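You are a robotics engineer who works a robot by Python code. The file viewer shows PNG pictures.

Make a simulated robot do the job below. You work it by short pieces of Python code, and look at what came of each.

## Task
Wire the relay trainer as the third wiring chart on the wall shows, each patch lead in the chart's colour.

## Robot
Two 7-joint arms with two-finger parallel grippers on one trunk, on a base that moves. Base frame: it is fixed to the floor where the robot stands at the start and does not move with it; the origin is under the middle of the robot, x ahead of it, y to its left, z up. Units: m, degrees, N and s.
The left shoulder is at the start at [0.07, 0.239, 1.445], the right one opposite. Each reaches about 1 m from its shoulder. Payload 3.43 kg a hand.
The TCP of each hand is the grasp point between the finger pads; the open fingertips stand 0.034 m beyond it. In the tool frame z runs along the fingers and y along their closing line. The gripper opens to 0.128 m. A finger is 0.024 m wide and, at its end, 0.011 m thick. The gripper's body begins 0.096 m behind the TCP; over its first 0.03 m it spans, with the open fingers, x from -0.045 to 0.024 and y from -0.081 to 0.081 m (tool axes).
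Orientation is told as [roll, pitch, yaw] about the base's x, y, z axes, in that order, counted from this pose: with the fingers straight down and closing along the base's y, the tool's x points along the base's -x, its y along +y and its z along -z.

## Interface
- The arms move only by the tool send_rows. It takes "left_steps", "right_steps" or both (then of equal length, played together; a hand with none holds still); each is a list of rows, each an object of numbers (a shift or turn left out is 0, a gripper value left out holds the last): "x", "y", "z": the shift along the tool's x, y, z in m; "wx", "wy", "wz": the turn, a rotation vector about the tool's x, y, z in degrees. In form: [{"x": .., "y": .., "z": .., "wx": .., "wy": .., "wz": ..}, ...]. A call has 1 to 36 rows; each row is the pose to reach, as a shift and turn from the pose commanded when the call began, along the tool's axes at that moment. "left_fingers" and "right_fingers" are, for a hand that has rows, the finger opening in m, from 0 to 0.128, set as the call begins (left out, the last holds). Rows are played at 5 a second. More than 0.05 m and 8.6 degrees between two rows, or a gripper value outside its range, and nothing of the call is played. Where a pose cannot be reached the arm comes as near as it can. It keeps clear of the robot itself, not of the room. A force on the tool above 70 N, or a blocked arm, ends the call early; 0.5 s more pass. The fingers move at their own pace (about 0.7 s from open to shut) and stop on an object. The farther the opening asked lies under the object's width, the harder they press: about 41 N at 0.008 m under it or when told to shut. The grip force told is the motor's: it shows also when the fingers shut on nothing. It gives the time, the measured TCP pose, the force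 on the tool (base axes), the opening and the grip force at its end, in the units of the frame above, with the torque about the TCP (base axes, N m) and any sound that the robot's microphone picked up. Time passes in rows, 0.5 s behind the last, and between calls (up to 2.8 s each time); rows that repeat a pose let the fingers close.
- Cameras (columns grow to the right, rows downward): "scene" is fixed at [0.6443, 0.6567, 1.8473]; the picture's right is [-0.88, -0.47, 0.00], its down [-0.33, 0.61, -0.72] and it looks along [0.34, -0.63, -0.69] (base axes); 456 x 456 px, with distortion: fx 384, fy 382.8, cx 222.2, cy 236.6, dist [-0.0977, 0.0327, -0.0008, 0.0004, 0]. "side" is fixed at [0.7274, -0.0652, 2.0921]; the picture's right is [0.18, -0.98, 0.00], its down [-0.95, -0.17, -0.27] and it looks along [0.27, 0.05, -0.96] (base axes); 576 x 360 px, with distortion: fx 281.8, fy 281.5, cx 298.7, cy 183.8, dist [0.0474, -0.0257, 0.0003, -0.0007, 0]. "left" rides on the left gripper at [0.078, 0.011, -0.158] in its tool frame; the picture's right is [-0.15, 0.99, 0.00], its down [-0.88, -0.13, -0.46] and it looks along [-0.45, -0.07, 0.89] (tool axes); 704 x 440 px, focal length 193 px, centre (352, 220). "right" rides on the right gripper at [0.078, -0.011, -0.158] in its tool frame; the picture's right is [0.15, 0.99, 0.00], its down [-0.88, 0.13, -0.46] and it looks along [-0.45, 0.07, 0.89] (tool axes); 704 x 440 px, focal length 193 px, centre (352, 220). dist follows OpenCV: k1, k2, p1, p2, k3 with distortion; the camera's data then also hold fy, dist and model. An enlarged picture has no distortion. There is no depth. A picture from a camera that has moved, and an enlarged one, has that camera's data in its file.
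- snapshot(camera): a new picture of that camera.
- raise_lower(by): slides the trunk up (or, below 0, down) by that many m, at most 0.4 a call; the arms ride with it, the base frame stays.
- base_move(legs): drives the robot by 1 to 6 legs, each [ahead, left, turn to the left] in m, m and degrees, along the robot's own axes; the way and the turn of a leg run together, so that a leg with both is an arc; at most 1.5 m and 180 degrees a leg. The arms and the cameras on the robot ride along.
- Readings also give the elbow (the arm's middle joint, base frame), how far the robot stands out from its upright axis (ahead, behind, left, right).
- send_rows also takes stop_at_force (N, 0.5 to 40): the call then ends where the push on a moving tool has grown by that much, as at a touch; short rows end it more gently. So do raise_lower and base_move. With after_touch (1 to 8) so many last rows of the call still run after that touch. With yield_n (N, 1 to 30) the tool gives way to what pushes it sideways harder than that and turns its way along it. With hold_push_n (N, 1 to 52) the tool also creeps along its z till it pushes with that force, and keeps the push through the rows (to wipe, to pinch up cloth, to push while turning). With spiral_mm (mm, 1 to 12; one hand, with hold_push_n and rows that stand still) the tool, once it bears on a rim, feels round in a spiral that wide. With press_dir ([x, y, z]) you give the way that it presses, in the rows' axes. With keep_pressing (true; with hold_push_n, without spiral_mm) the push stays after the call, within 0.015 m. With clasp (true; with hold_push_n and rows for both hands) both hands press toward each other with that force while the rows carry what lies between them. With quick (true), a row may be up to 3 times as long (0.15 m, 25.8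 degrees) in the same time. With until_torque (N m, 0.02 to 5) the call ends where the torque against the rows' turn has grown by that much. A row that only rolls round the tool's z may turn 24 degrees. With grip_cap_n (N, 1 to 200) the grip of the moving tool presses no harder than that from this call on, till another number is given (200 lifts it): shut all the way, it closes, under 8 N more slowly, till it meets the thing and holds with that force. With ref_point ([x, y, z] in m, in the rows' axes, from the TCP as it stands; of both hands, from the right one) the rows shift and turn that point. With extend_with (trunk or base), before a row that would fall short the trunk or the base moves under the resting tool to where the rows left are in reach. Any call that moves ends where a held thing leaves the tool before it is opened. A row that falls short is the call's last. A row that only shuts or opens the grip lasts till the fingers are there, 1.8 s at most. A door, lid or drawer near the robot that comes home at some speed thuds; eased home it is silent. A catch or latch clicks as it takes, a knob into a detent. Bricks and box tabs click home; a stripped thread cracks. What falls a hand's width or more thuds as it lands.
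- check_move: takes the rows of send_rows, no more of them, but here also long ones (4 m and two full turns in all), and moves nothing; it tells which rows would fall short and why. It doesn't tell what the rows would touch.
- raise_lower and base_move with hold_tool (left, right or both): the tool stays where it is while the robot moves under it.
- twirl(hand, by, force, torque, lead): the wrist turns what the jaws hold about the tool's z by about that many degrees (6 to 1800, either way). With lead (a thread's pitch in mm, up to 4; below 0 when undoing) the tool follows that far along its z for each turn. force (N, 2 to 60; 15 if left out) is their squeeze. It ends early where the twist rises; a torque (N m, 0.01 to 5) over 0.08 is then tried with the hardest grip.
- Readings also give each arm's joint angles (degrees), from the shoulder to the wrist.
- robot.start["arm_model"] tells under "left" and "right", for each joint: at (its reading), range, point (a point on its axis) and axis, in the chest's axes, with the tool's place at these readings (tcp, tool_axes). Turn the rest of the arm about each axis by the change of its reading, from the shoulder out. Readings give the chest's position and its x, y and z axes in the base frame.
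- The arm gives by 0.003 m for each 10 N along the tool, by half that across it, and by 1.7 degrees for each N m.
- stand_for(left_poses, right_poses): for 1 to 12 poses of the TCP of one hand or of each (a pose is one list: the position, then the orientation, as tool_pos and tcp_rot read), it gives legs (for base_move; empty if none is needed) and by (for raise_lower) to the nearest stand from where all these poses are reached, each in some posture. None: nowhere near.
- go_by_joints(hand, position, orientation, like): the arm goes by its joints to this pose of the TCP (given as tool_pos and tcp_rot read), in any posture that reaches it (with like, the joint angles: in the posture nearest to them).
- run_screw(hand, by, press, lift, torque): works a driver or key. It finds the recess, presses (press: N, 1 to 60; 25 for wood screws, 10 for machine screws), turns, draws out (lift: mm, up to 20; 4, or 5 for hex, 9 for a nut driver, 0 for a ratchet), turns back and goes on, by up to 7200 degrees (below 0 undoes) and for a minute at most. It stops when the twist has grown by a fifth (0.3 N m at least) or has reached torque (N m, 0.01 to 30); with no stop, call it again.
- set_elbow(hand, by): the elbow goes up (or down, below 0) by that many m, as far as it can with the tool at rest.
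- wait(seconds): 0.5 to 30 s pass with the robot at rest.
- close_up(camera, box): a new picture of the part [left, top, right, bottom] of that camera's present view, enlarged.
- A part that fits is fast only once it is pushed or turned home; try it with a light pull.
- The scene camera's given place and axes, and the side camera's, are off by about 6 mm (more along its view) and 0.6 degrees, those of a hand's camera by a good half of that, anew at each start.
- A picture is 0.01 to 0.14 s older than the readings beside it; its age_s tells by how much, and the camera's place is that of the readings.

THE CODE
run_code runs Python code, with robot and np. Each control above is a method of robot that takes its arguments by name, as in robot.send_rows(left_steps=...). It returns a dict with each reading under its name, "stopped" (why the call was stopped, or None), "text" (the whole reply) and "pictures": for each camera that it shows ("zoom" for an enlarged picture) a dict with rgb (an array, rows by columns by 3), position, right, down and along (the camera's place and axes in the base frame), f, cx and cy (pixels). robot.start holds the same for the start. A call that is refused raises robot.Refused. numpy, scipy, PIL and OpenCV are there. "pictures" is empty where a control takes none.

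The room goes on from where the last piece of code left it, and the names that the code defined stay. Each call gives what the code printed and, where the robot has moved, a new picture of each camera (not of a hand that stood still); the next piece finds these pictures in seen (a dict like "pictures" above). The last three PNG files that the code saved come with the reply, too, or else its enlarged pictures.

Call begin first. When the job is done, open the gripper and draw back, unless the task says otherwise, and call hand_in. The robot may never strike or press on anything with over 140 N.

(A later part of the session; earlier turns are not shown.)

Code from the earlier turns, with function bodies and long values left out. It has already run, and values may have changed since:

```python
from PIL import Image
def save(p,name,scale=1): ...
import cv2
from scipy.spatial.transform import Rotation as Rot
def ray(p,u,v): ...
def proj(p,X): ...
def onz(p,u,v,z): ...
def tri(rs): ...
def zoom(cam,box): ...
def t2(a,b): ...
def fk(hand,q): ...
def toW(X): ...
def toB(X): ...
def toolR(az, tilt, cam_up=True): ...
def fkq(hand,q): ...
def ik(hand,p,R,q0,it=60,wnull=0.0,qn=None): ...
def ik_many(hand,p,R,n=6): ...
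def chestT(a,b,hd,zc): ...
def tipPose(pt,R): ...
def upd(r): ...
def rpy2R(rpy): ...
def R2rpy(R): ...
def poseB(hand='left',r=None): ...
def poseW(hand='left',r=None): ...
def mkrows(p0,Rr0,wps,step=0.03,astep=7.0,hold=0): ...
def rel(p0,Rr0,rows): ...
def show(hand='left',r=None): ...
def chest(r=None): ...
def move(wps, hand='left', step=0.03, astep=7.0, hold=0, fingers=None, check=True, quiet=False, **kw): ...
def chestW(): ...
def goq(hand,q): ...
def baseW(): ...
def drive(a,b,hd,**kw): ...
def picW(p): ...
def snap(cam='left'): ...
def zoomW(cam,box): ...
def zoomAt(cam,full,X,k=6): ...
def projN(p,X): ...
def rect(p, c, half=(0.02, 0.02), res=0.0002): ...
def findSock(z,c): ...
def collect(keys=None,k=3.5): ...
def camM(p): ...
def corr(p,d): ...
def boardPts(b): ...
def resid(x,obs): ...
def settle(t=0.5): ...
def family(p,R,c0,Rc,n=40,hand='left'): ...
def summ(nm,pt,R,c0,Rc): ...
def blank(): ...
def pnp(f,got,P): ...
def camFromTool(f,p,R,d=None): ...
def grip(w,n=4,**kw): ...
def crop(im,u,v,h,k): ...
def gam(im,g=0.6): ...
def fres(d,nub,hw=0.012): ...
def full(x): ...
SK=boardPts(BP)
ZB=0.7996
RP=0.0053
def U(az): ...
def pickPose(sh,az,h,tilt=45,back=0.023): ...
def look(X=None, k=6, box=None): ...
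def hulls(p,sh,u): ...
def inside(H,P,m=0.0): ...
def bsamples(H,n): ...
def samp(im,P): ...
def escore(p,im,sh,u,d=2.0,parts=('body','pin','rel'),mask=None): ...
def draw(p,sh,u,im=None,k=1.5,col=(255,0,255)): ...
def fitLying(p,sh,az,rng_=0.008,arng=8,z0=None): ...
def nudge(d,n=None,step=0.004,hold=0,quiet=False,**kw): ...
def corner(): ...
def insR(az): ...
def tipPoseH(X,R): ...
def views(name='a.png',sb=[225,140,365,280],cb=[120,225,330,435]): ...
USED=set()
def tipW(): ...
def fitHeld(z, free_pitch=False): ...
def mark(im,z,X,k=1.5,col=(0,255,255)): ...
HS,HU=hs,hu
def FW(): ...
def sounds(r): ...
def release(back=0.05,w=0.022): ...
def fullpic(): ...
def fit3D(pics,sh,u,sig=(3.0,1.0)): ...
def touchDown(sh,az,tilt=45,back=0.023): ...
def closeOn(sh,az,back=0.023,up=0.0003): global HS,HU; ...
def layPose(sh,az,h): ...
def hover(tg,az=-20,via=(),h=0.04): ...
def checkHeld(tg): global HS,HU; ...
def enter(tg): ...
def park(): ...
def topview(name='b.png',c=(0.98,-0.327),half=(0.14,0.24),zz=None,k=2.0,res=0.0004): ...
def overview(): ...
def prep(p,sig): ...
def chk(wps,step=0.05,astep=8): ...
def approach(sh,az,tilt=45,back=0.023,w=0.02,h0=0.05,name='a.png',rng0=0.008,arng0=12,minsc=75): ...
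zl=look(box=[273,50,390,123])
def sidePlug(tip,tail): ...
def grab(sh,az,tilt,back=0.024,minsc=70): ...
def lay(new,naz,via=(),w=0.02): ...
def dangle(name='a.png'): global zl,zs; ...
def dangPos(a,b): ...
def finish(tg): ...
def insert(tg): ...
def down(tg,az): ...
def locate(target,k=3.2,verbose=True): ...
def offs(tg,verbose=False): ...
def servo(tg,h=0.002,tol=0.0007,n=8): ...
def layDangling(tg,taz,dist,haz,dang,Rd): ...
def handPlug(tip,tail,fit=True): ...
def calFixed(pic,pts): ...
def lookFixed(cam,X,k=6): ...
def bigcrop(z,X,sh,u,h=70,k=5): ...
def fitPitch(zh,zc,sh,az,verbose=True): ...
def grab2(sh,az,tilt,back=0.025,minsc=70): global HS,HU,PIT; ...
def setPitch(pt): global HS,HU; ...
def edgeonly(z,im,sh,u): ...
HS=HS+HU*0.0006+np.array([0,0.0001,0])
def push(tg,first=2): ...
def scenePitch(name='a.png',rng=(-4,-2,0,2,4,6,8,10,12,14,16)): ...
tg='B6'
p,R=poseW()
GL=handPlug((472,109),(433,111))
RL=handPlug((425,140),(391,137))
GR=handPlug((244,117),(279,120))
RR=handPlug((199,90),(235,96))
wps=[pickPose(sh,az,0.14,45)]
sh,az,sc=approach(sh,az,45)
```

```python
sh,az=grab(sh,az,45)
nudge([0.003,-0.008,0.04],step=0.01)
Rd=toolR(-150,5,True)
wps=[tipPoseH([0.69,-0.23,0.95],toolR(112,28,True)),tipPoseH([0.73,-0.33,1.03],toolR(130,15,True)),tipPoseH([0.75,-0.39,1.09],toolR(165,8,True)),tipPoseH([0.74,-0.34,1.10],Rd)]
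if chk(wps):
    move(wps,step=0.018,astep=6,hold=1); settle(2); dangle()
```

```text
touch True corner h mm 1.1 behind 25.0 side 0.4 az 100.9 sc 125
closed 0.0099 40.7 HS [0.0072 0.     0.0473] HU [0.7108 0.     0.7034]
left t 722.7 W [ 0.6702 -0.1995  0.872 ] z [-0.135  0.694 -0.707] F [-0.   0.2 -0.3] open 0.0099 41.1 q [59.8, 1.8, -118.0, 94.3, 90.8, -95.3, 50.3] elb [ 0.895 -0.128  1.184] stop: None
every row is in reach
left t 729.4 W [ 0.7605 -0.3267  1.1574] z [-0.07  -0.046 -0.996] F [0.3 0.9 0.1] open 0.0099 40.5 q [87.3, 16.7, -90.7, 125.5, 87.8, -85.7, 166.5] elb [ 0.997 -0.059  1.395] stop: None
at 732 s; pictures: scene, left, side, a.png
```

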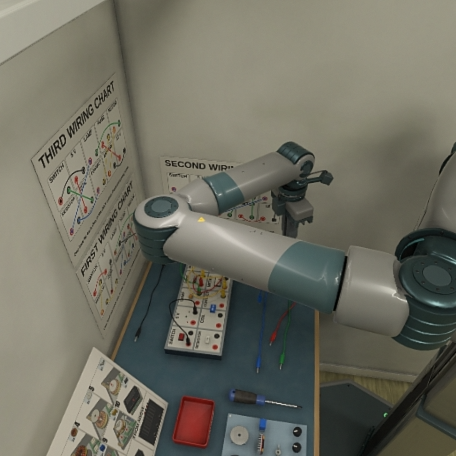

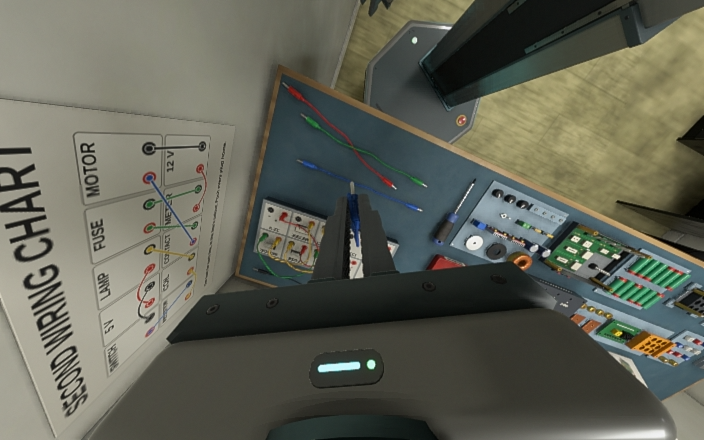

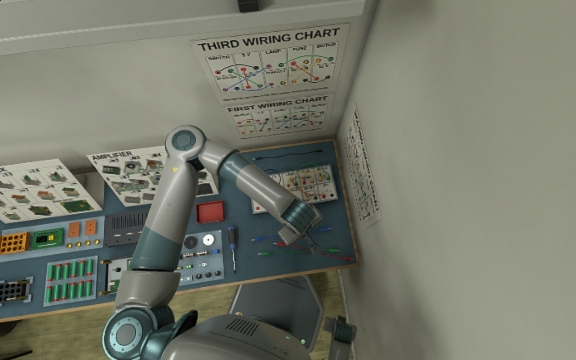

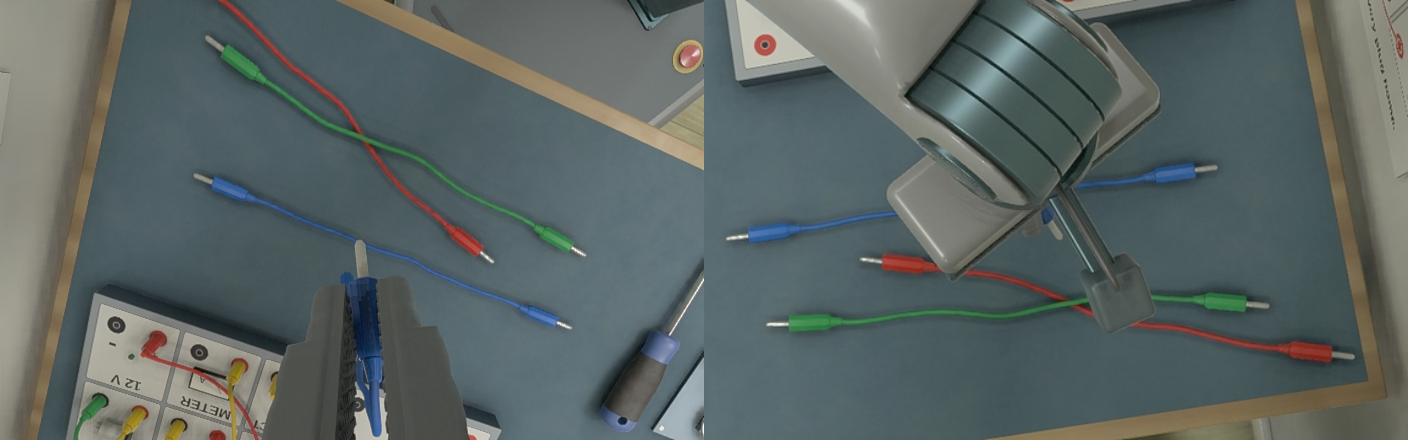

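```python
X=onz(zl,346,278,tipW()[2]-0.215); print(X,X-tipW()); dang=X-tipW(); dang[2]=-0.24
def layTo(land,taz,dang,Rd,endtip,haz):
    land=np.array([land[0],land[1],ZB]); t0_=land-dang; print('land',land,t0_)
    dv=-U(taz); Ri=insR(haz); rv=Rot.from_matrix(Rd.T@Ri).as_rotvec()
    Rm=Rd@Rot.from_rotvec(rv*0.3).as_matrix(); Rm2=Rd@Rot.from_rotvec(rv*0.7).as_matrix()
    P3=t0_+dv*0.11-[0,0,0.06]; endtip=np.array(endtip)
    wps=[tipPoseH(t0_+[0,0,0.02],Rd),tipPoseH(t0_,Rd),tipPoseH(t0_+dv*0.035-[0,0,0.014],Rd),tipPoseH(P3,Rm),tipPoseH(P3*0.35+endtip*0.65,Rm2),tipPoseH(endtip,Ri)]
    assert chk(wps)
    move(wps[:1],step=0.015,hold=2); settle(1.5)
    move(wps[1:],step=0.012,astep=5,hold=1); settle()
def peek(tg,name='a.png',k=3):
    z=look(SK[tg]+[0,0,0.025],k); p,R=poseW(); im=draw(z,p+R@HS,R@HU); mark(im,z,SK[tg],col=(0,255,0)); Image.fromarray(im).save(name)
tg='T4'
layTo([0.81,-0.255],172,dang,Rd,[0.96,-0.268,0.895],0)
r=move([tipPoseH([0.96,-0.268,0.861],insR(0))],step=0.005,stop_at_force=4); settle()
views('b.png'); peek(tg)
```

```text
[ 0.8114 -0.326   0.8849] [ 0.0717  0.0133 -0.215 ]
land [ 0.81   -0.255   0.7996] [ 0.7383 -0.2683  1.0396]
every row is in reach
left t 735.3 W [ 0.7573 -0.2562  1.117 ] z [-0.081 -0.045 -0.996] F [-0.1  0.3  0.2] open 0.0099 40.5 q [82.8, 24.9, -94.7, 135.7, 80.8, -84.2, 169.2] elb [1.007 0.    1.363] stop: None
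left t 742.4 W [ 0.9322 -0.2667  0.9503] z [ 0.714 -0.004 -0.7  ] F [ 0.7 -0.1  0.8] open 0.0099 41.1 q [75.6, 13.4, -127.1, 114.9, 30.4, -99.8, 147.1] elb [ 0.975 -0.067  1.289] stop: None
left t 745.0 W [ 0.931  -0.2681  0.9173] z [ 0.712  0.002 -0.702] F [ 0.3 -0.2 -0.6] open 0.0099 40.7 q [70.5, 13.9, -125.5, 110.6, 26.5, -99.3, 144.3] elb [ 0.965 -0.061  1.254] stop: None
at 745 s; pictures: scene, left, side, b.png, a.png
```

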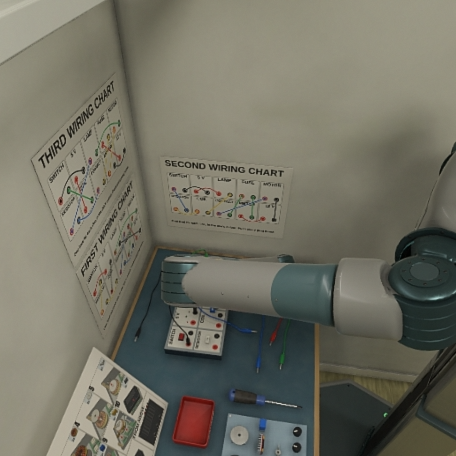

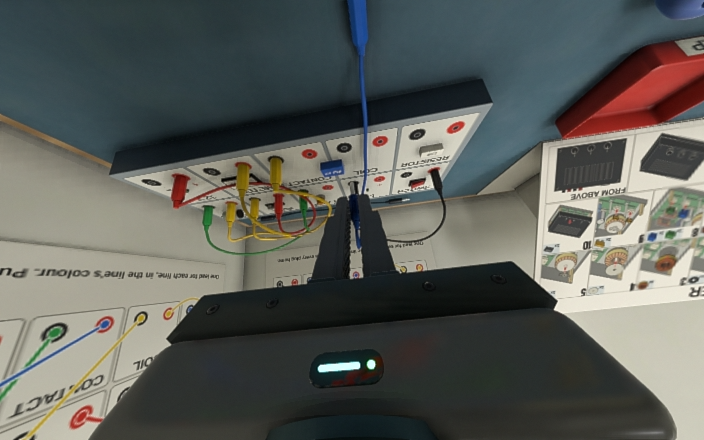

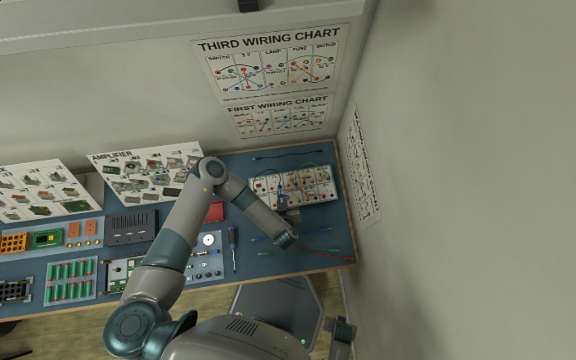

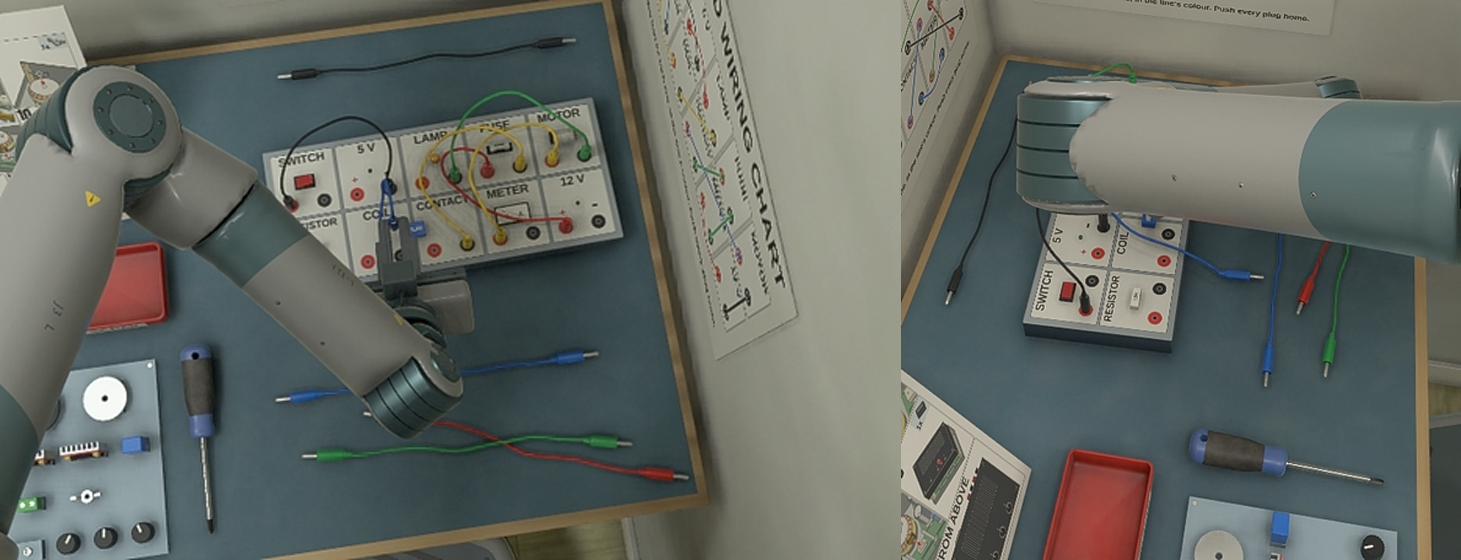

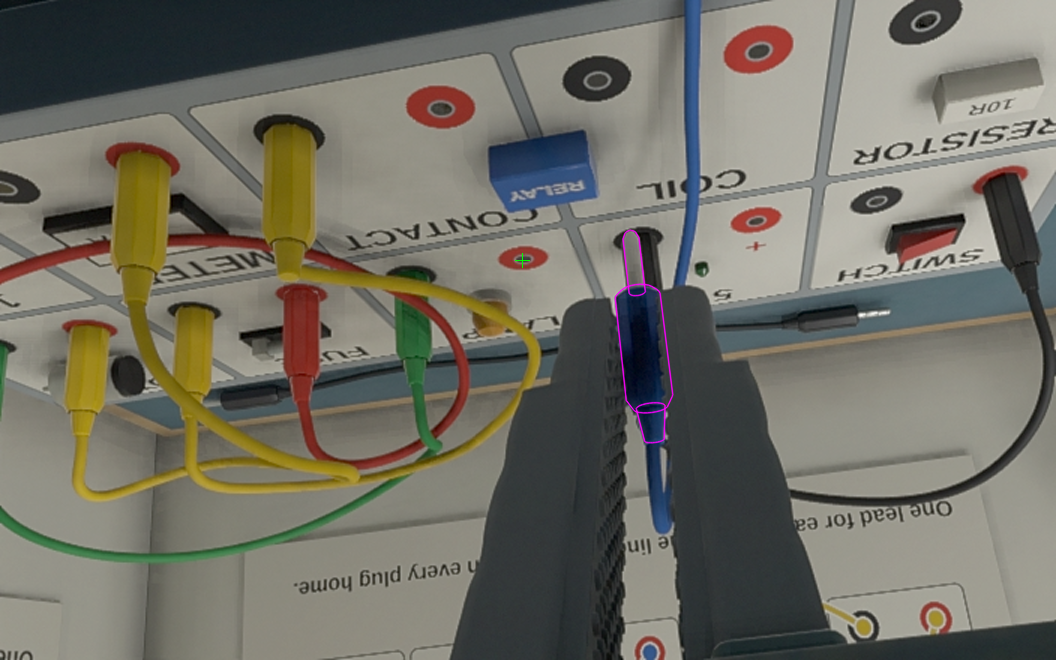

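```python
Ri=insR(0); ZT=SK['T4'][2]
r=move([tipPoseH([0.987,-0.272,ZT+0.026],Ri),tipPoseH([0.988,-0.273,ZT+0.009],Ri)],step=0.004,stop_at_force=4); settle()
z=look(tipW()+[0,0,0.018],6); (hs,hu),x,sc=fitHeld(z); print(x,sc); HS,HU=hs,hu
e,q,dt=offs(tg,True); print(e*1000)
r=nudge([0,0,0.004-e[2]],step=0.002,stop_at_force=4); peek(tg,'b.png',4)
r=move([tipPoseH(np.array([1.0,-0.297,ZT+0.004])-dt,Ri),tipPoseH(SK[tg]+[0,0,0.004]-dt,Ri)],step=0.003,stop_at_force=4); settle()
checkHeld(tg)
```

```text
left t 748.5 W [ 0.9607 -0.2745  0.8992] z [ 0.712  0.001 -0.702] F [ 1.  -0.1  0.1] open 0.0099 40.6 q [67.8, 16.2, -122.7, 105.2, 23.2, -95.2, 139.3] elb [ 0.967 -0.042  1.24 ] stop: None
[-0.4309  0.1104  0.0106] 34.61985372736169
rings ['T1', 'T2', 'B2', 'B3', 'T4', 'B4'] rms px 0.04 tip err mm [-0.19  0.96 -0.81]
[-28.0323  33.4453   8.9165]
left t 749.9 W [ 0.9602 -0.2731  0.8932] z [ 0.712  0.001 -0.702] F [0.8 0.4 0.1] open 0.0099 40.6 q [67.4, 16.1, -122.8, 104.5, 22.7, -94.9, 139.3] elb [ 0.964 -0.042  1.238] stop: None
left t 753.8 W [ 0.9884 -0.3091  0.8945] z [ 0.712  0.001 -0.702] F [0.4 0.2 0.4] open 0.0099 41.0 q [68.6, 13.6, -120.8, 97.6, 25.2, -90.6, 135.4] elb [ 0.963 -0.059  1.241] stop: None
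held fit [ 0.11 -0.12 -0.13] 26.2 opening 0.0099
rings ['T4', 'T1', 'B3', 'B4'] rms px 0.05 tip err mm [ 0.56 -0.15  0.52]
tip - socket [ 0.27 -2.37  5.34]
at 754 s; pictures: scene, left, side, b.png, a.png
```

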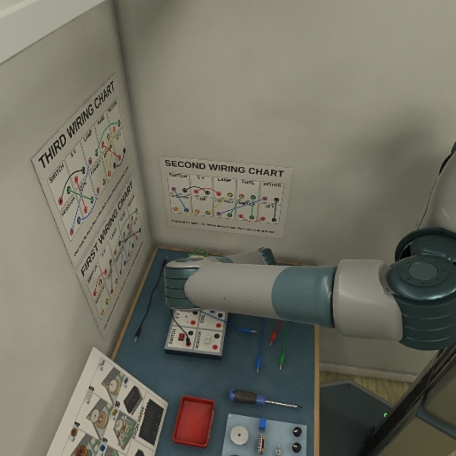

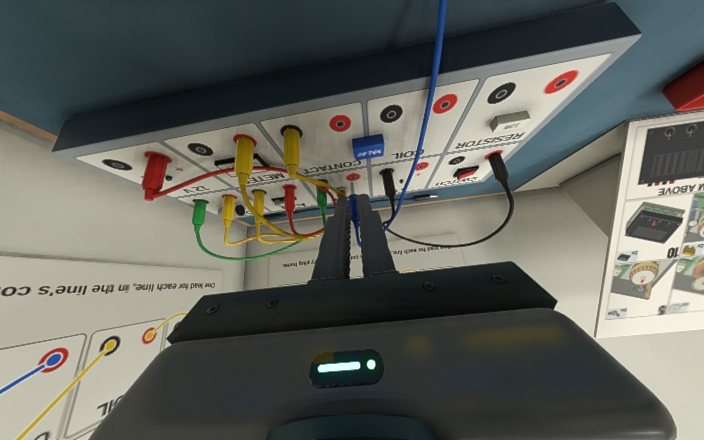

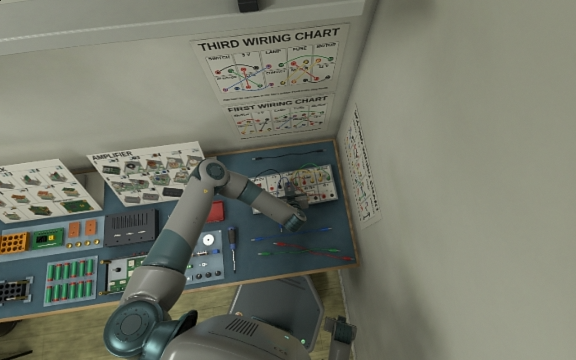

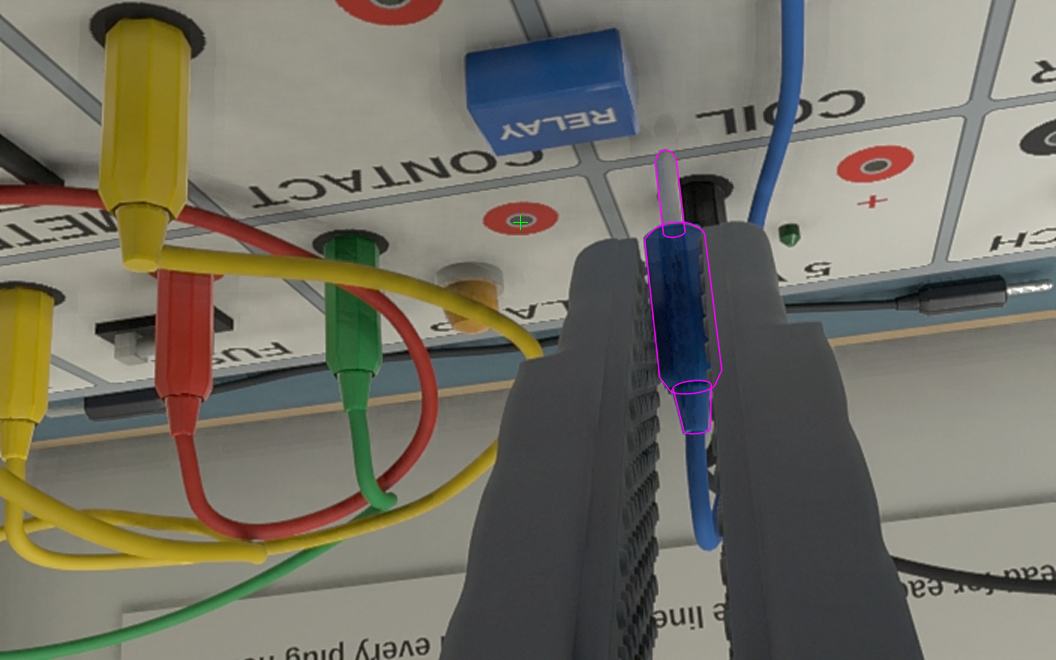

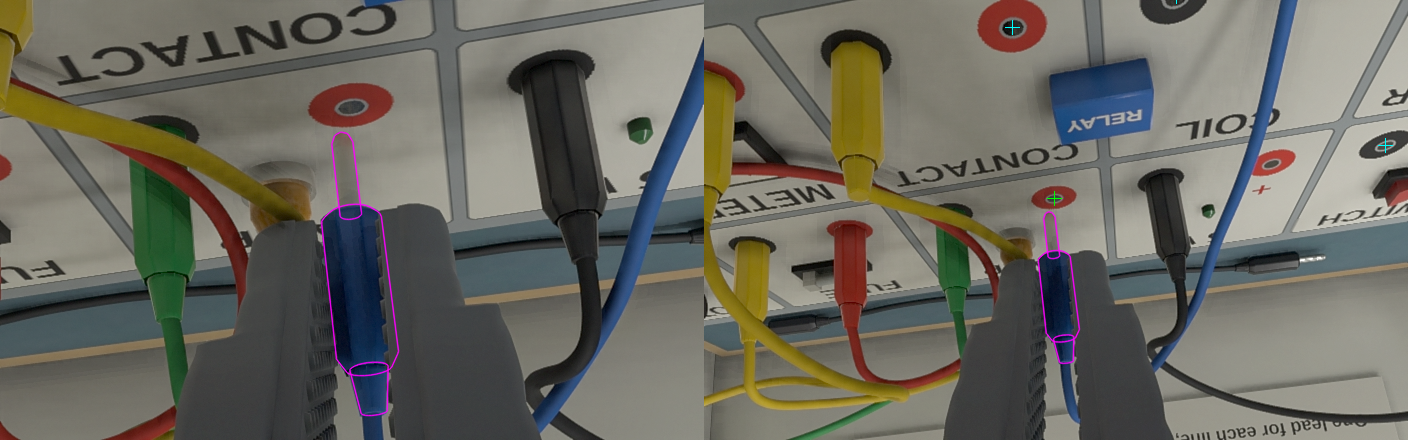

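```python
def enterLook(tg):
    e=enter(tg); a_=np.array(Image.open('a.png').resize((704,440)))
    if e[2]<-0.0033:
        nudge([0,0,-0.006],step=0.001,hold=2,quiet=True); e,q,dt=offs(tg); print(e*1000,FW())
        z=look(tipW()+[0,0,0.018],6); Image.fromarray(np.hstack([a_,gam(z['rgb'],0.7)])).save('a.png')
    return e
e=enterLook(tg)
```

```text
servo [(0.2, -2.4, 5.4), (0.7, -0.6, 3.2)]
entered [ 0.86 -0.22 -1.96] [-0.3 -0.5 -1.1] stopped
at 758 s; pictures: scene, left, side, a.png
```

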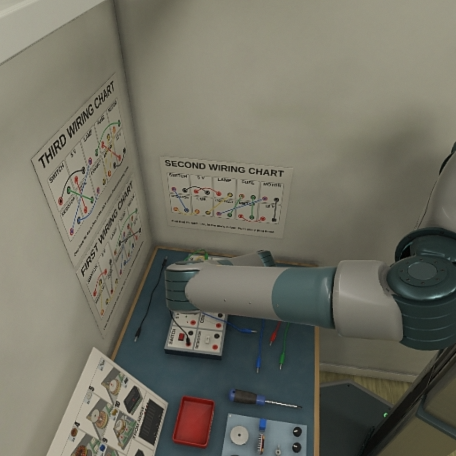

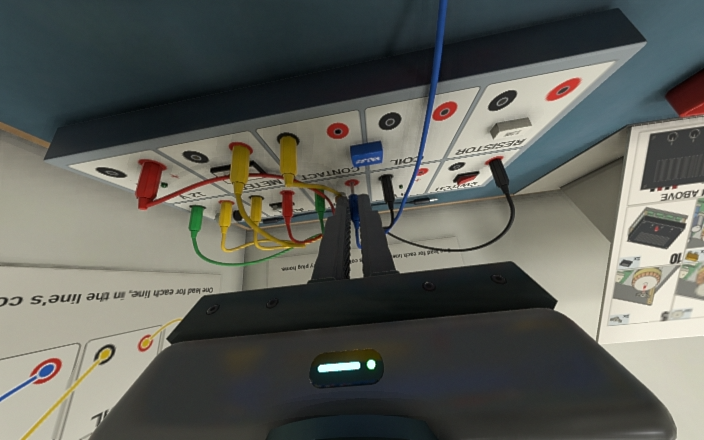

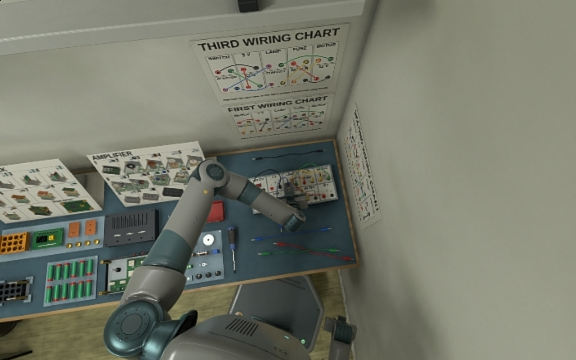

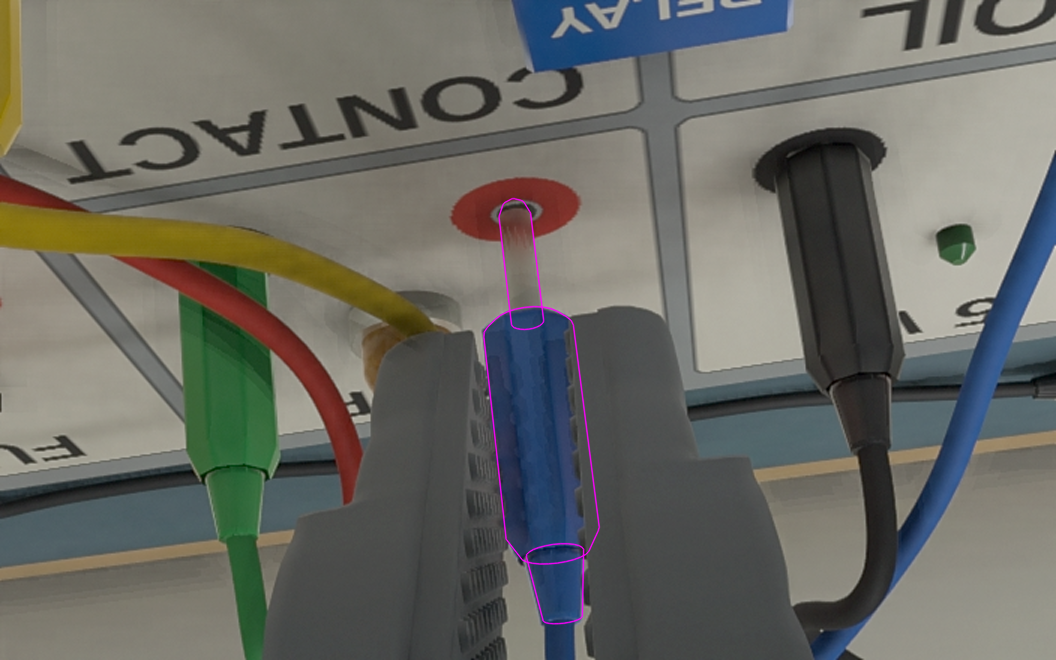

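```python
def enter(tg):
    e=servo(tg)
    r=nudge([0,0,-0.006-e[2]],step=0.001,stop_at_force=6,quiet=True)
    e,q,dt=offs(tg); print('entered',(e*1000).round(2),FW().round(1),'stopped' if r['stopped'] else '')
    z=look(tipW()+[0,0,0.018],6); p,R=poseW(); Image.fromarray(draw(z,p+R@HS,R@HU)).save('a.png')
    return e
r=nudge([0,0,-0.006],step=0.001,stop_at_force=8); e,q,dt=offs(tg); print(e*1000)
if e[2]<-0.005:
    ok=push(tg); print(ok)
    if ok: finish(tg); views('b.png')
```

```text
left t 759.6 W [ 0.988  -0.3056  0.8838] z [ 0.713 -0.001 -0.701] F [-2.6  0.2  3.9] open 0.0099 40.8 q [67.3, 13.7, -120.9, 96.2, 24.0, -89.7, 135.3] elb [ 0.955 -0.057  1.234] stop: None
[ 0.422   0.1264 -5.9465]
  push [(-9.3, 3.5, 3.4), (-11.5, 6.1, 2.2), (-12.3, 8.4, 2.7), (-13.1, 10.8, 3.5), (-15.9, 8.8, 3.7), (-17.5, 9.5, 3.4, 'heard: snap'), (-17.5, 14.8, 4.3)]
True
left t 771.1 W [ 0.9536 -0.305   0.9117] z [ 0.706 -0.004 -0.708] F [-0.1  0.3 -0.1] open 0.0216 0.0 q [67.8, 13.5, -119.3, 103.3, 25.2, -96.3, 136.5] elb [ 0.957 -0.061  1.239] stop: None
at 771 s; pictures: scene, left, side, a.png, b.png
```

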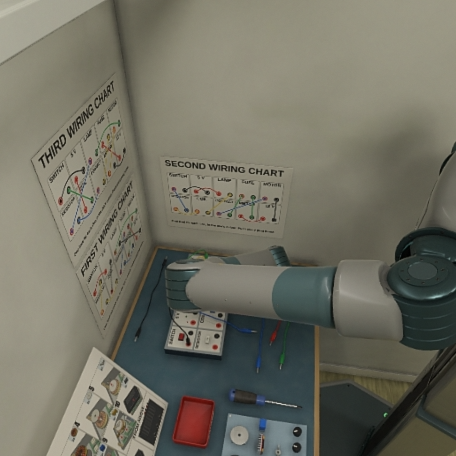

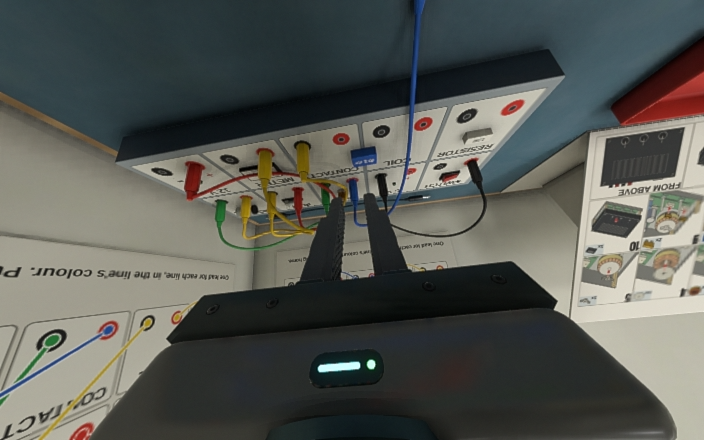

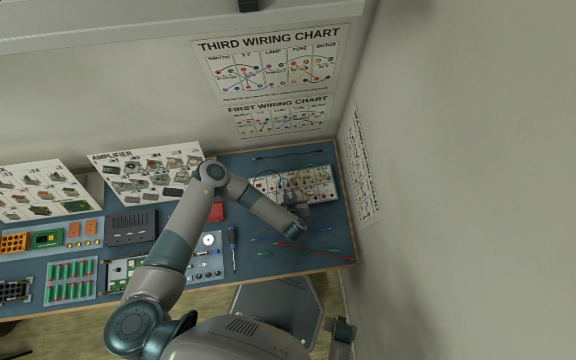

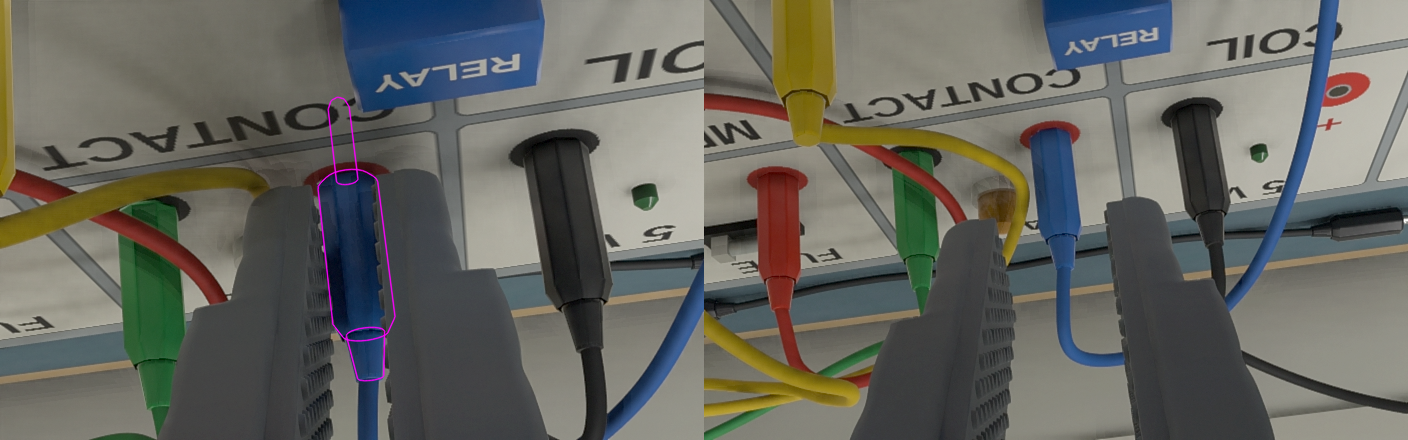

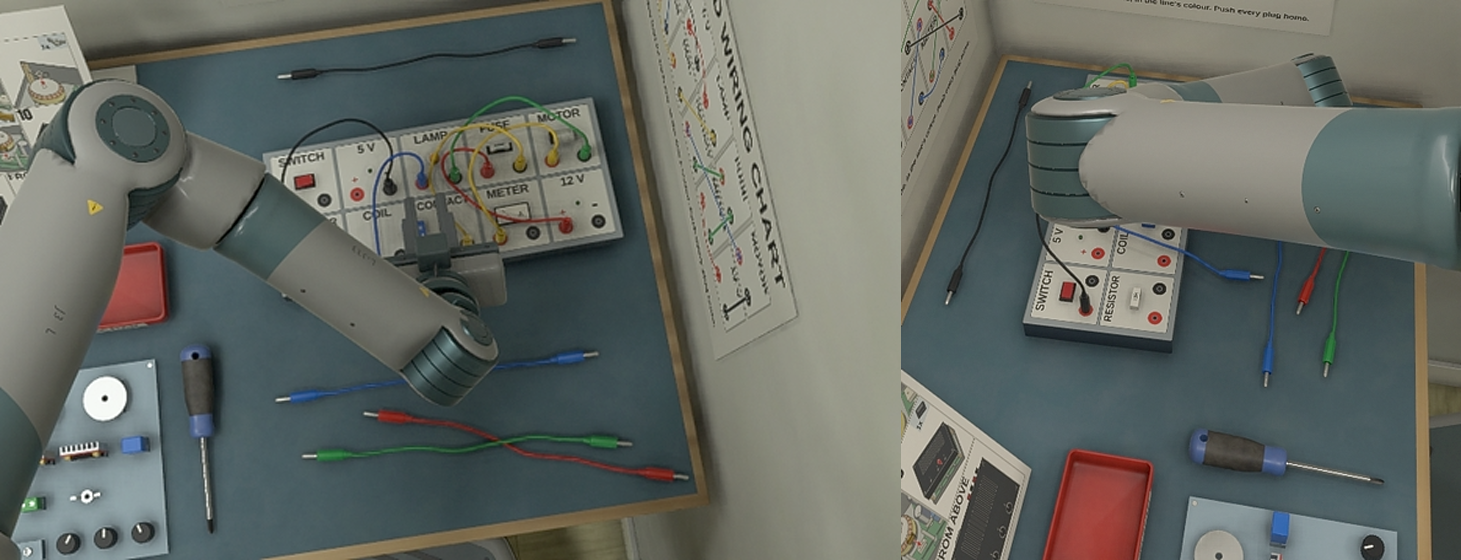

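```python
import inspect
p,R=poseW(); show()
wps=[(p+[-0.01,-0.01,0.05],R),(p+[-0.02,-0.02,0.11],R)]
if chk(wps): move(wps,step=0.015,hold=1)
settle()
views('a.png')
print(USED)
```

```text
left t 771.1 W [ 0.9536 -0.305   0.9117] z [ 0.706 -0.004 -0.708] F [-0.1  0.3 -0.1] open 0.0216 0.0 q [67.8, 13.5, -119.3, 103.3, 25.2, -96.3, 136.5] elb [ 0.957 -0.061  1.239] stop: None
every row is in reach
left t 773.6 W [ 0.9355 -0.3248  1.0198] z [ 0.707 -0.001 -0.707] F [-0.2 -0.   0.1] open 0.0216 0.1 q [75.5, 12.6, -112.4, 114.1, 34.6, -106.5, 135.6] elb [ 0.974 -0.078  1.294] stop: None
{'B8', 'B5', 'T4', 'T3', 'T6', 'T8', 'B6', 'T5', 'T0', 'T9', 'T7'}
at 774 s; pictures: scene, left, side, a.png
```

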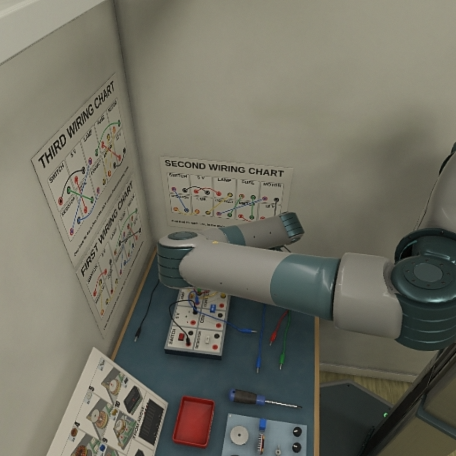

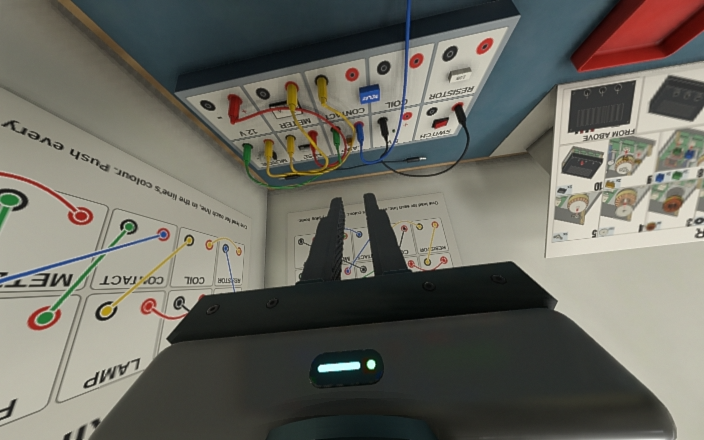

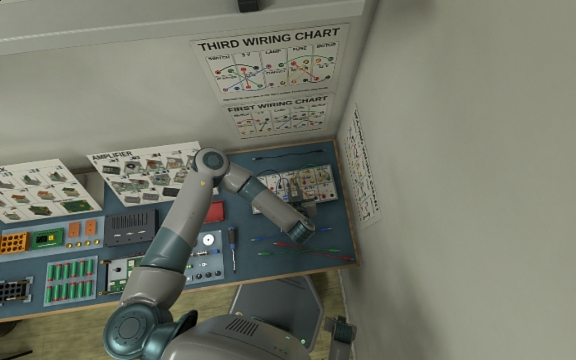

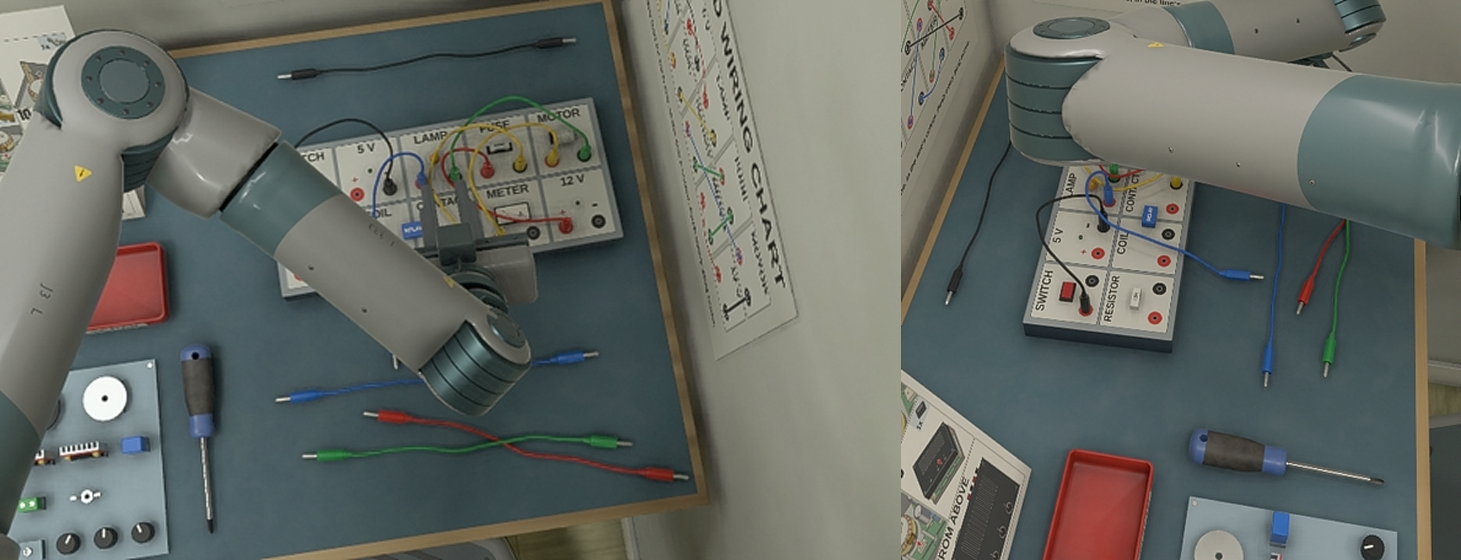

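```python
z=robot.close_up(camera='side',box=[192,20,352,100])['pictures']['zoom']
im=cv2.resize(z['rgb'],None,fx=2.2,fy=2.2,interpolation=cv2.INTER_CUBIC) if z['rgb'].shape[1]<800 else z['rgb']
Image.fromarray(im).save('a.png'); print(im.shape)
z=look([1.0,-0.32,0.85],2.0); Image.fromarray(gam(z['rgb'],0.8)[::-1,::-1]).resize((1408,880)).save('b.png')
print(SK['T1'],SK['T2'],SK['B0'],SK['B1'],SK['B2'],SK['B3'],SK['B4'],SK['B7'],SK['B9'],GL,GR,RL,RR)
```

```text
(788, 1267, 3)
[ 1.0143 -0.1929  0.8346] [ 1.0152 -0.2309  0.8346] [ 0.9333 -0.1568  0.8346] [ 0.9342 -0.1948  0.8346] [ 0.9351 -0.2328  0.8346] [ 0.936  -0.2708  0.8346] [ 0.9369 -0.3088  0.8346] [ 0.9396 -0.4228  0.8346] [ 0.9414 -0.4988  0.8346] (array([ 0.733 , -0.1471,  0.8049]), np.float64(83.15976214651353)) (array([ 0.6952, -0.4768,  0.8049]), np.float64(-104.2922546967984)) (array([ 0.7662, -0.2196,  0.8049]), np.float64(74.9205677395641)) (array([ 0.6512, -0.5308,  0.8049]), np.float64(-105.98507145204906))
at 774 s; pictures: a.png, b.png
```

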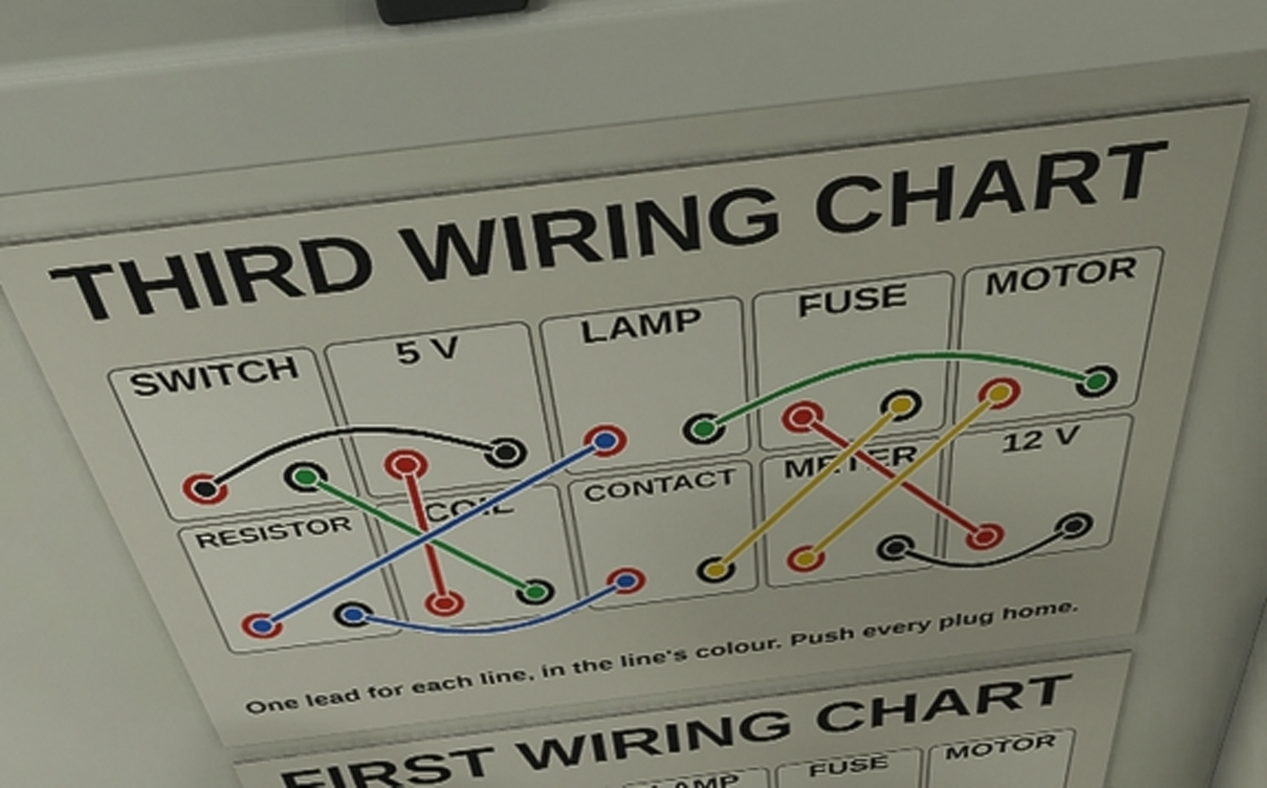

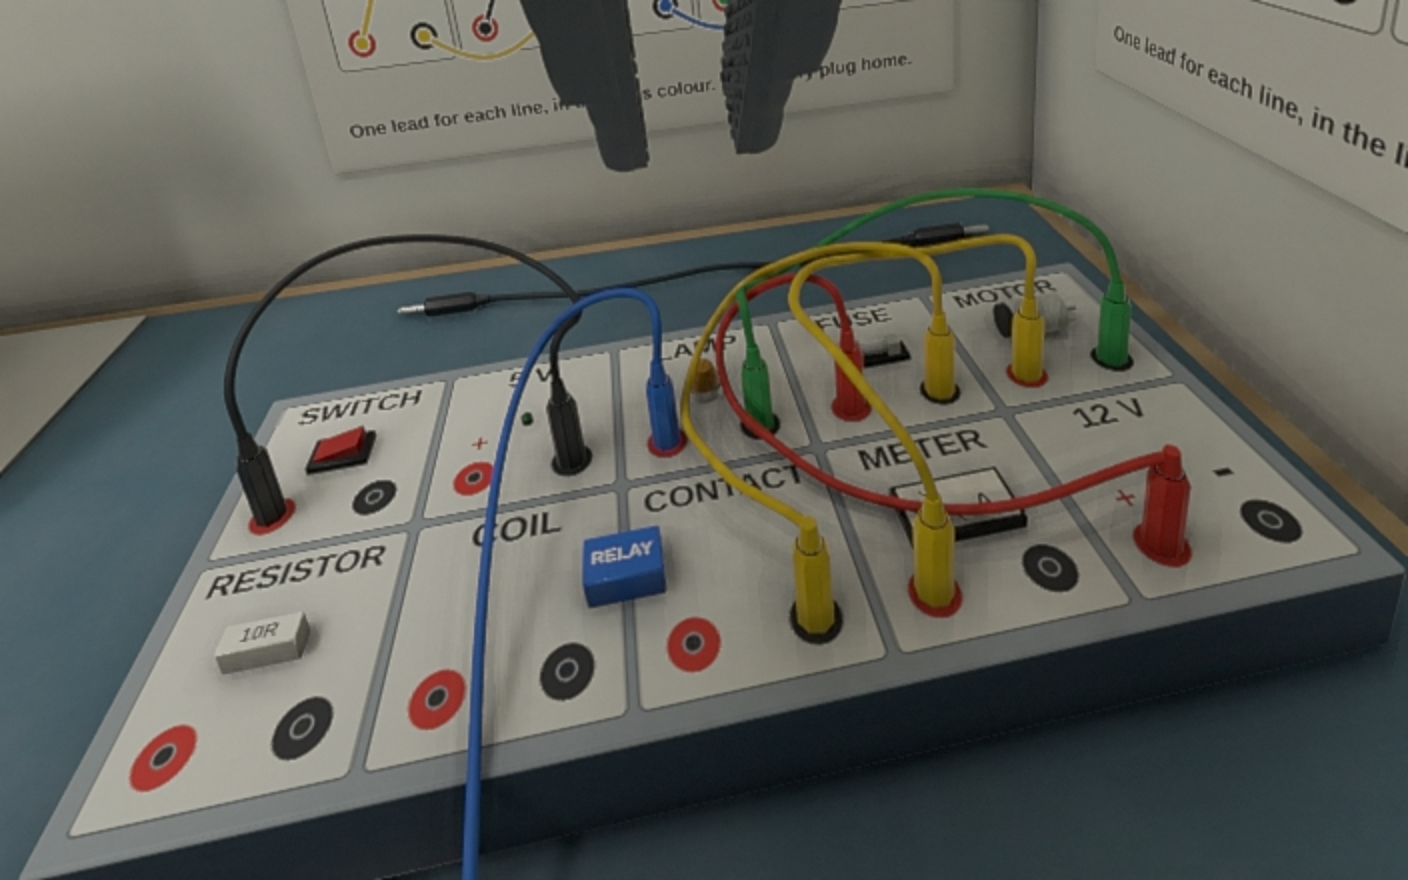

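```python
import linecache
print(layTo.__code__.co_filename, grab2.__code__.co_filename, toolR.__code__.co_filename)
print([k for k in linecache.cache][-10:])
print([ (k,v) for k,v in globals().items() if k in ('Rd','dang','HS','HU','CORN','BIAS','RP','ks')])
```

```text
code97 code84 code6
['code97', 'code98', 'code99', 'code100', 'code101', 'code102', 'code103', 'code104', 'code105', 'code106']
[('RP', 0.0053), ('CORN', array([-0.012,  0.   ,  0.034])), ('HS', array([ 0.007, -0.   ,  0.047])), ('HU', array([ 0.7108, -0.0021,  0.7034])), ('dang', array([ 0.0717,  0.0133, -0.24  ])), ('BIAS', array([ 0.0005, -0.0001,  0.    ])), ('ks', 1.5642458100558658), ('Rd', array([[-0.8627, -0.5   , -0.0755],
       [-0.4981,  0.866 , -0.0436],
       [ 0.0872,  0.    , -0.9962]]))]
at 774 s; pictures: none, as the robot has not moved
```

```python
sh,az=GL
p,R=poseW()
wps=[([0.85,-0.30,1.02],toolR(0,10,False)),([0.78,-0.27,1.0],toolR(135,10,True)),pickPose(sh,az,0.13,45)]
assert chk(wps+[pickPose(sh,az,0,45)])
move(wps,hold=1,fingers=0.02)
sh,az,sc=approach(sh,az,45)
```

```text
every row is in reach
left t 779.1 W [ 0.7262 -0.1876  0.9609] z [ 0.09   0.7   -0.708] F [ 0.4 -0.1  0.5] open 0.0192 0.1 q [71.7, 2.2, -119.4, 107.6, 92.9, -101.5, 43.8] elb [ 0.934 -0.146  1.267] stop: None
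left t 782.6 W [ 0.728  -0.1851  0.8834] z [ 0.08   0.703 -0.707] F [0.1 0.4 0.4] open 0.0192 0.0 q [65.6, 1.1, -124.0, 97.7, 86.7, -97.7, 38.5] elb [ 0.914 -0.142  1.22 ] stop: None
fit [ 0.7325 -0.1467  0.8049] 83.3 124
left t 785.4 W [ 0.7294 -0.1844  0.8443] z [ 0.079  0.703 -0.707] F [-0.2 -0.7  0.3] open 0.0192 0.0 q [62.2, 0.3, -125.7, 91.9, 83.9, -95.9, 34.6] elb [ 0.899 -0.141  1.2  ] stop: None
fit [ 0.7339 -0.1469  0.8049] 83.4 122
at 786 s; pictures: scene, left, side, a.png
```

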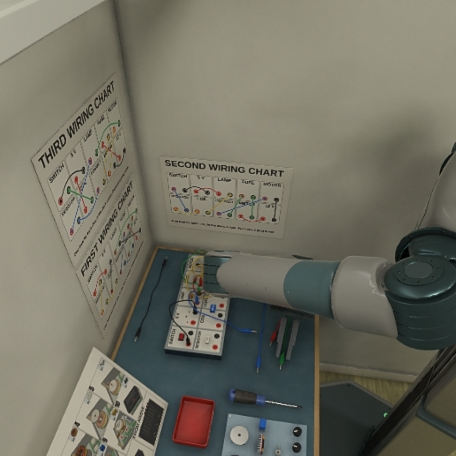

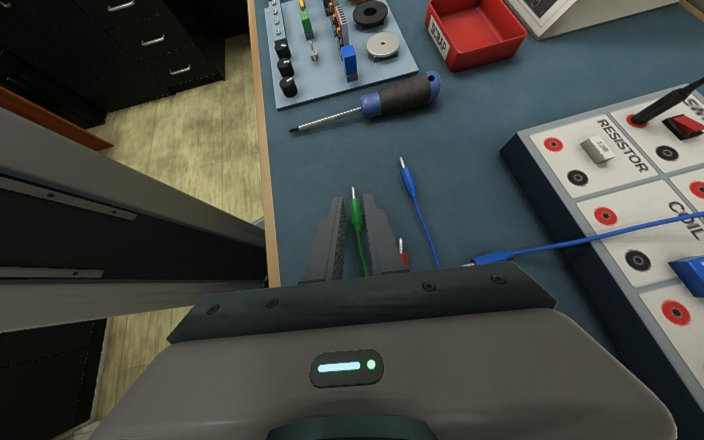

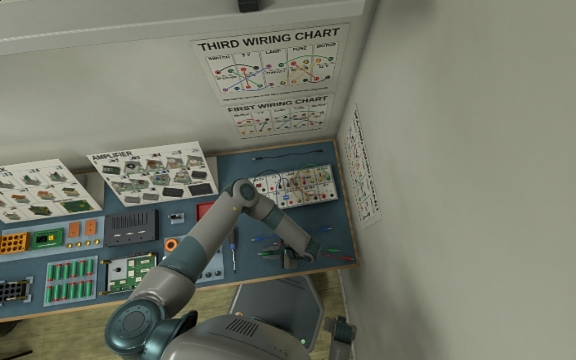

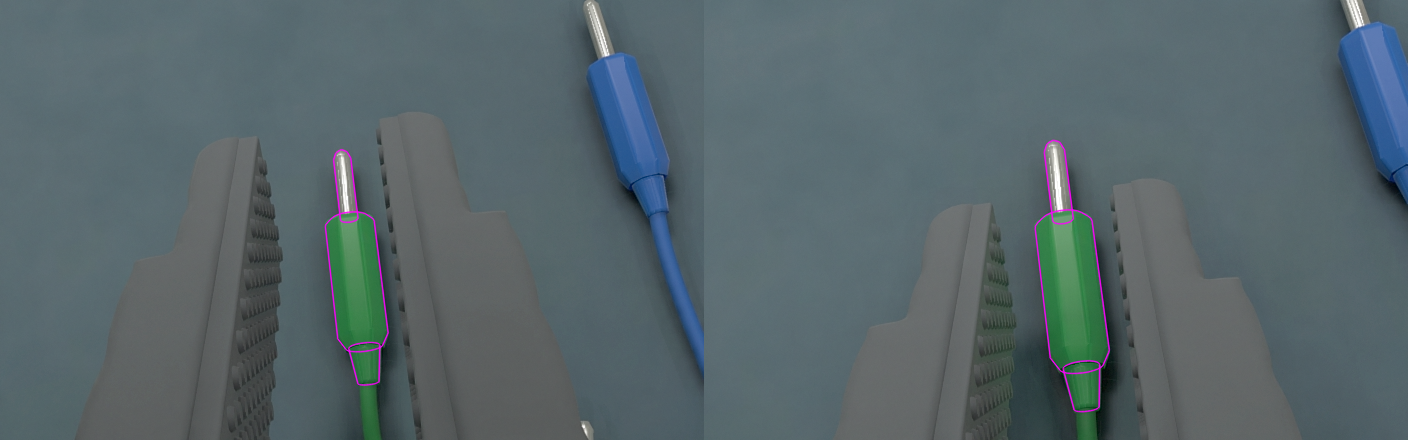

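```python
sh,az=grab(sh,az,45)
nudge([0.0,-0.008,0.04],step=0.01)
Rd=toolR(-150,5,True)
wps=[tipPoseH([0.725,-0.21,0.95],toolR(108,28,True)),tipPoseH([0.72,-0.31,1.03],toolR(130,15,True)),tipPoseH([0.71,-0.38,1.09],toolR(165,8,True)),tipPoseH([0.715,-0.35,1.11],toolR(-170,6,True)),tipPoseH([0.73,-0.25,1.10],Rd)]
if chk(wps):
    move(wps,step=0.018,astep=6,hold=1); settle(2); dangle()
```

```text
touch True corner h mm 1.5 behind 24.0 side 1.5 az 83.3 sc 123
closed 0.0098 40.9 HS [0.0082 0.     0.0476] HU [0.7046 0.     0.7096]
left t 792.4 W [ 0.7267 -0.1943  0.874 ] z [ 0.08   0.701 -0.708] F [-0.5  0.6 -0.3] open 0.0098 41.5 q [64.3, 0.4, -123.3, 95.1, 85.8, -98.2, 37.2] elb [ 0.907 -0.142  1.212] stop: None
every row is in reach
left t 800.1 W [ 0.755  -0.2365  1.1562] z [-0.079 -0.041 -0.996] F [-0.1 -0.9 -0.5] open 0.0098 40.8 q [88.6, 26.4, -93.3, 139.0, 87.2, -83.3, 170.3] elb [1.014 0.013 1.405] stop: None
at 803 s; pictures: scene, left, side, a.png
```

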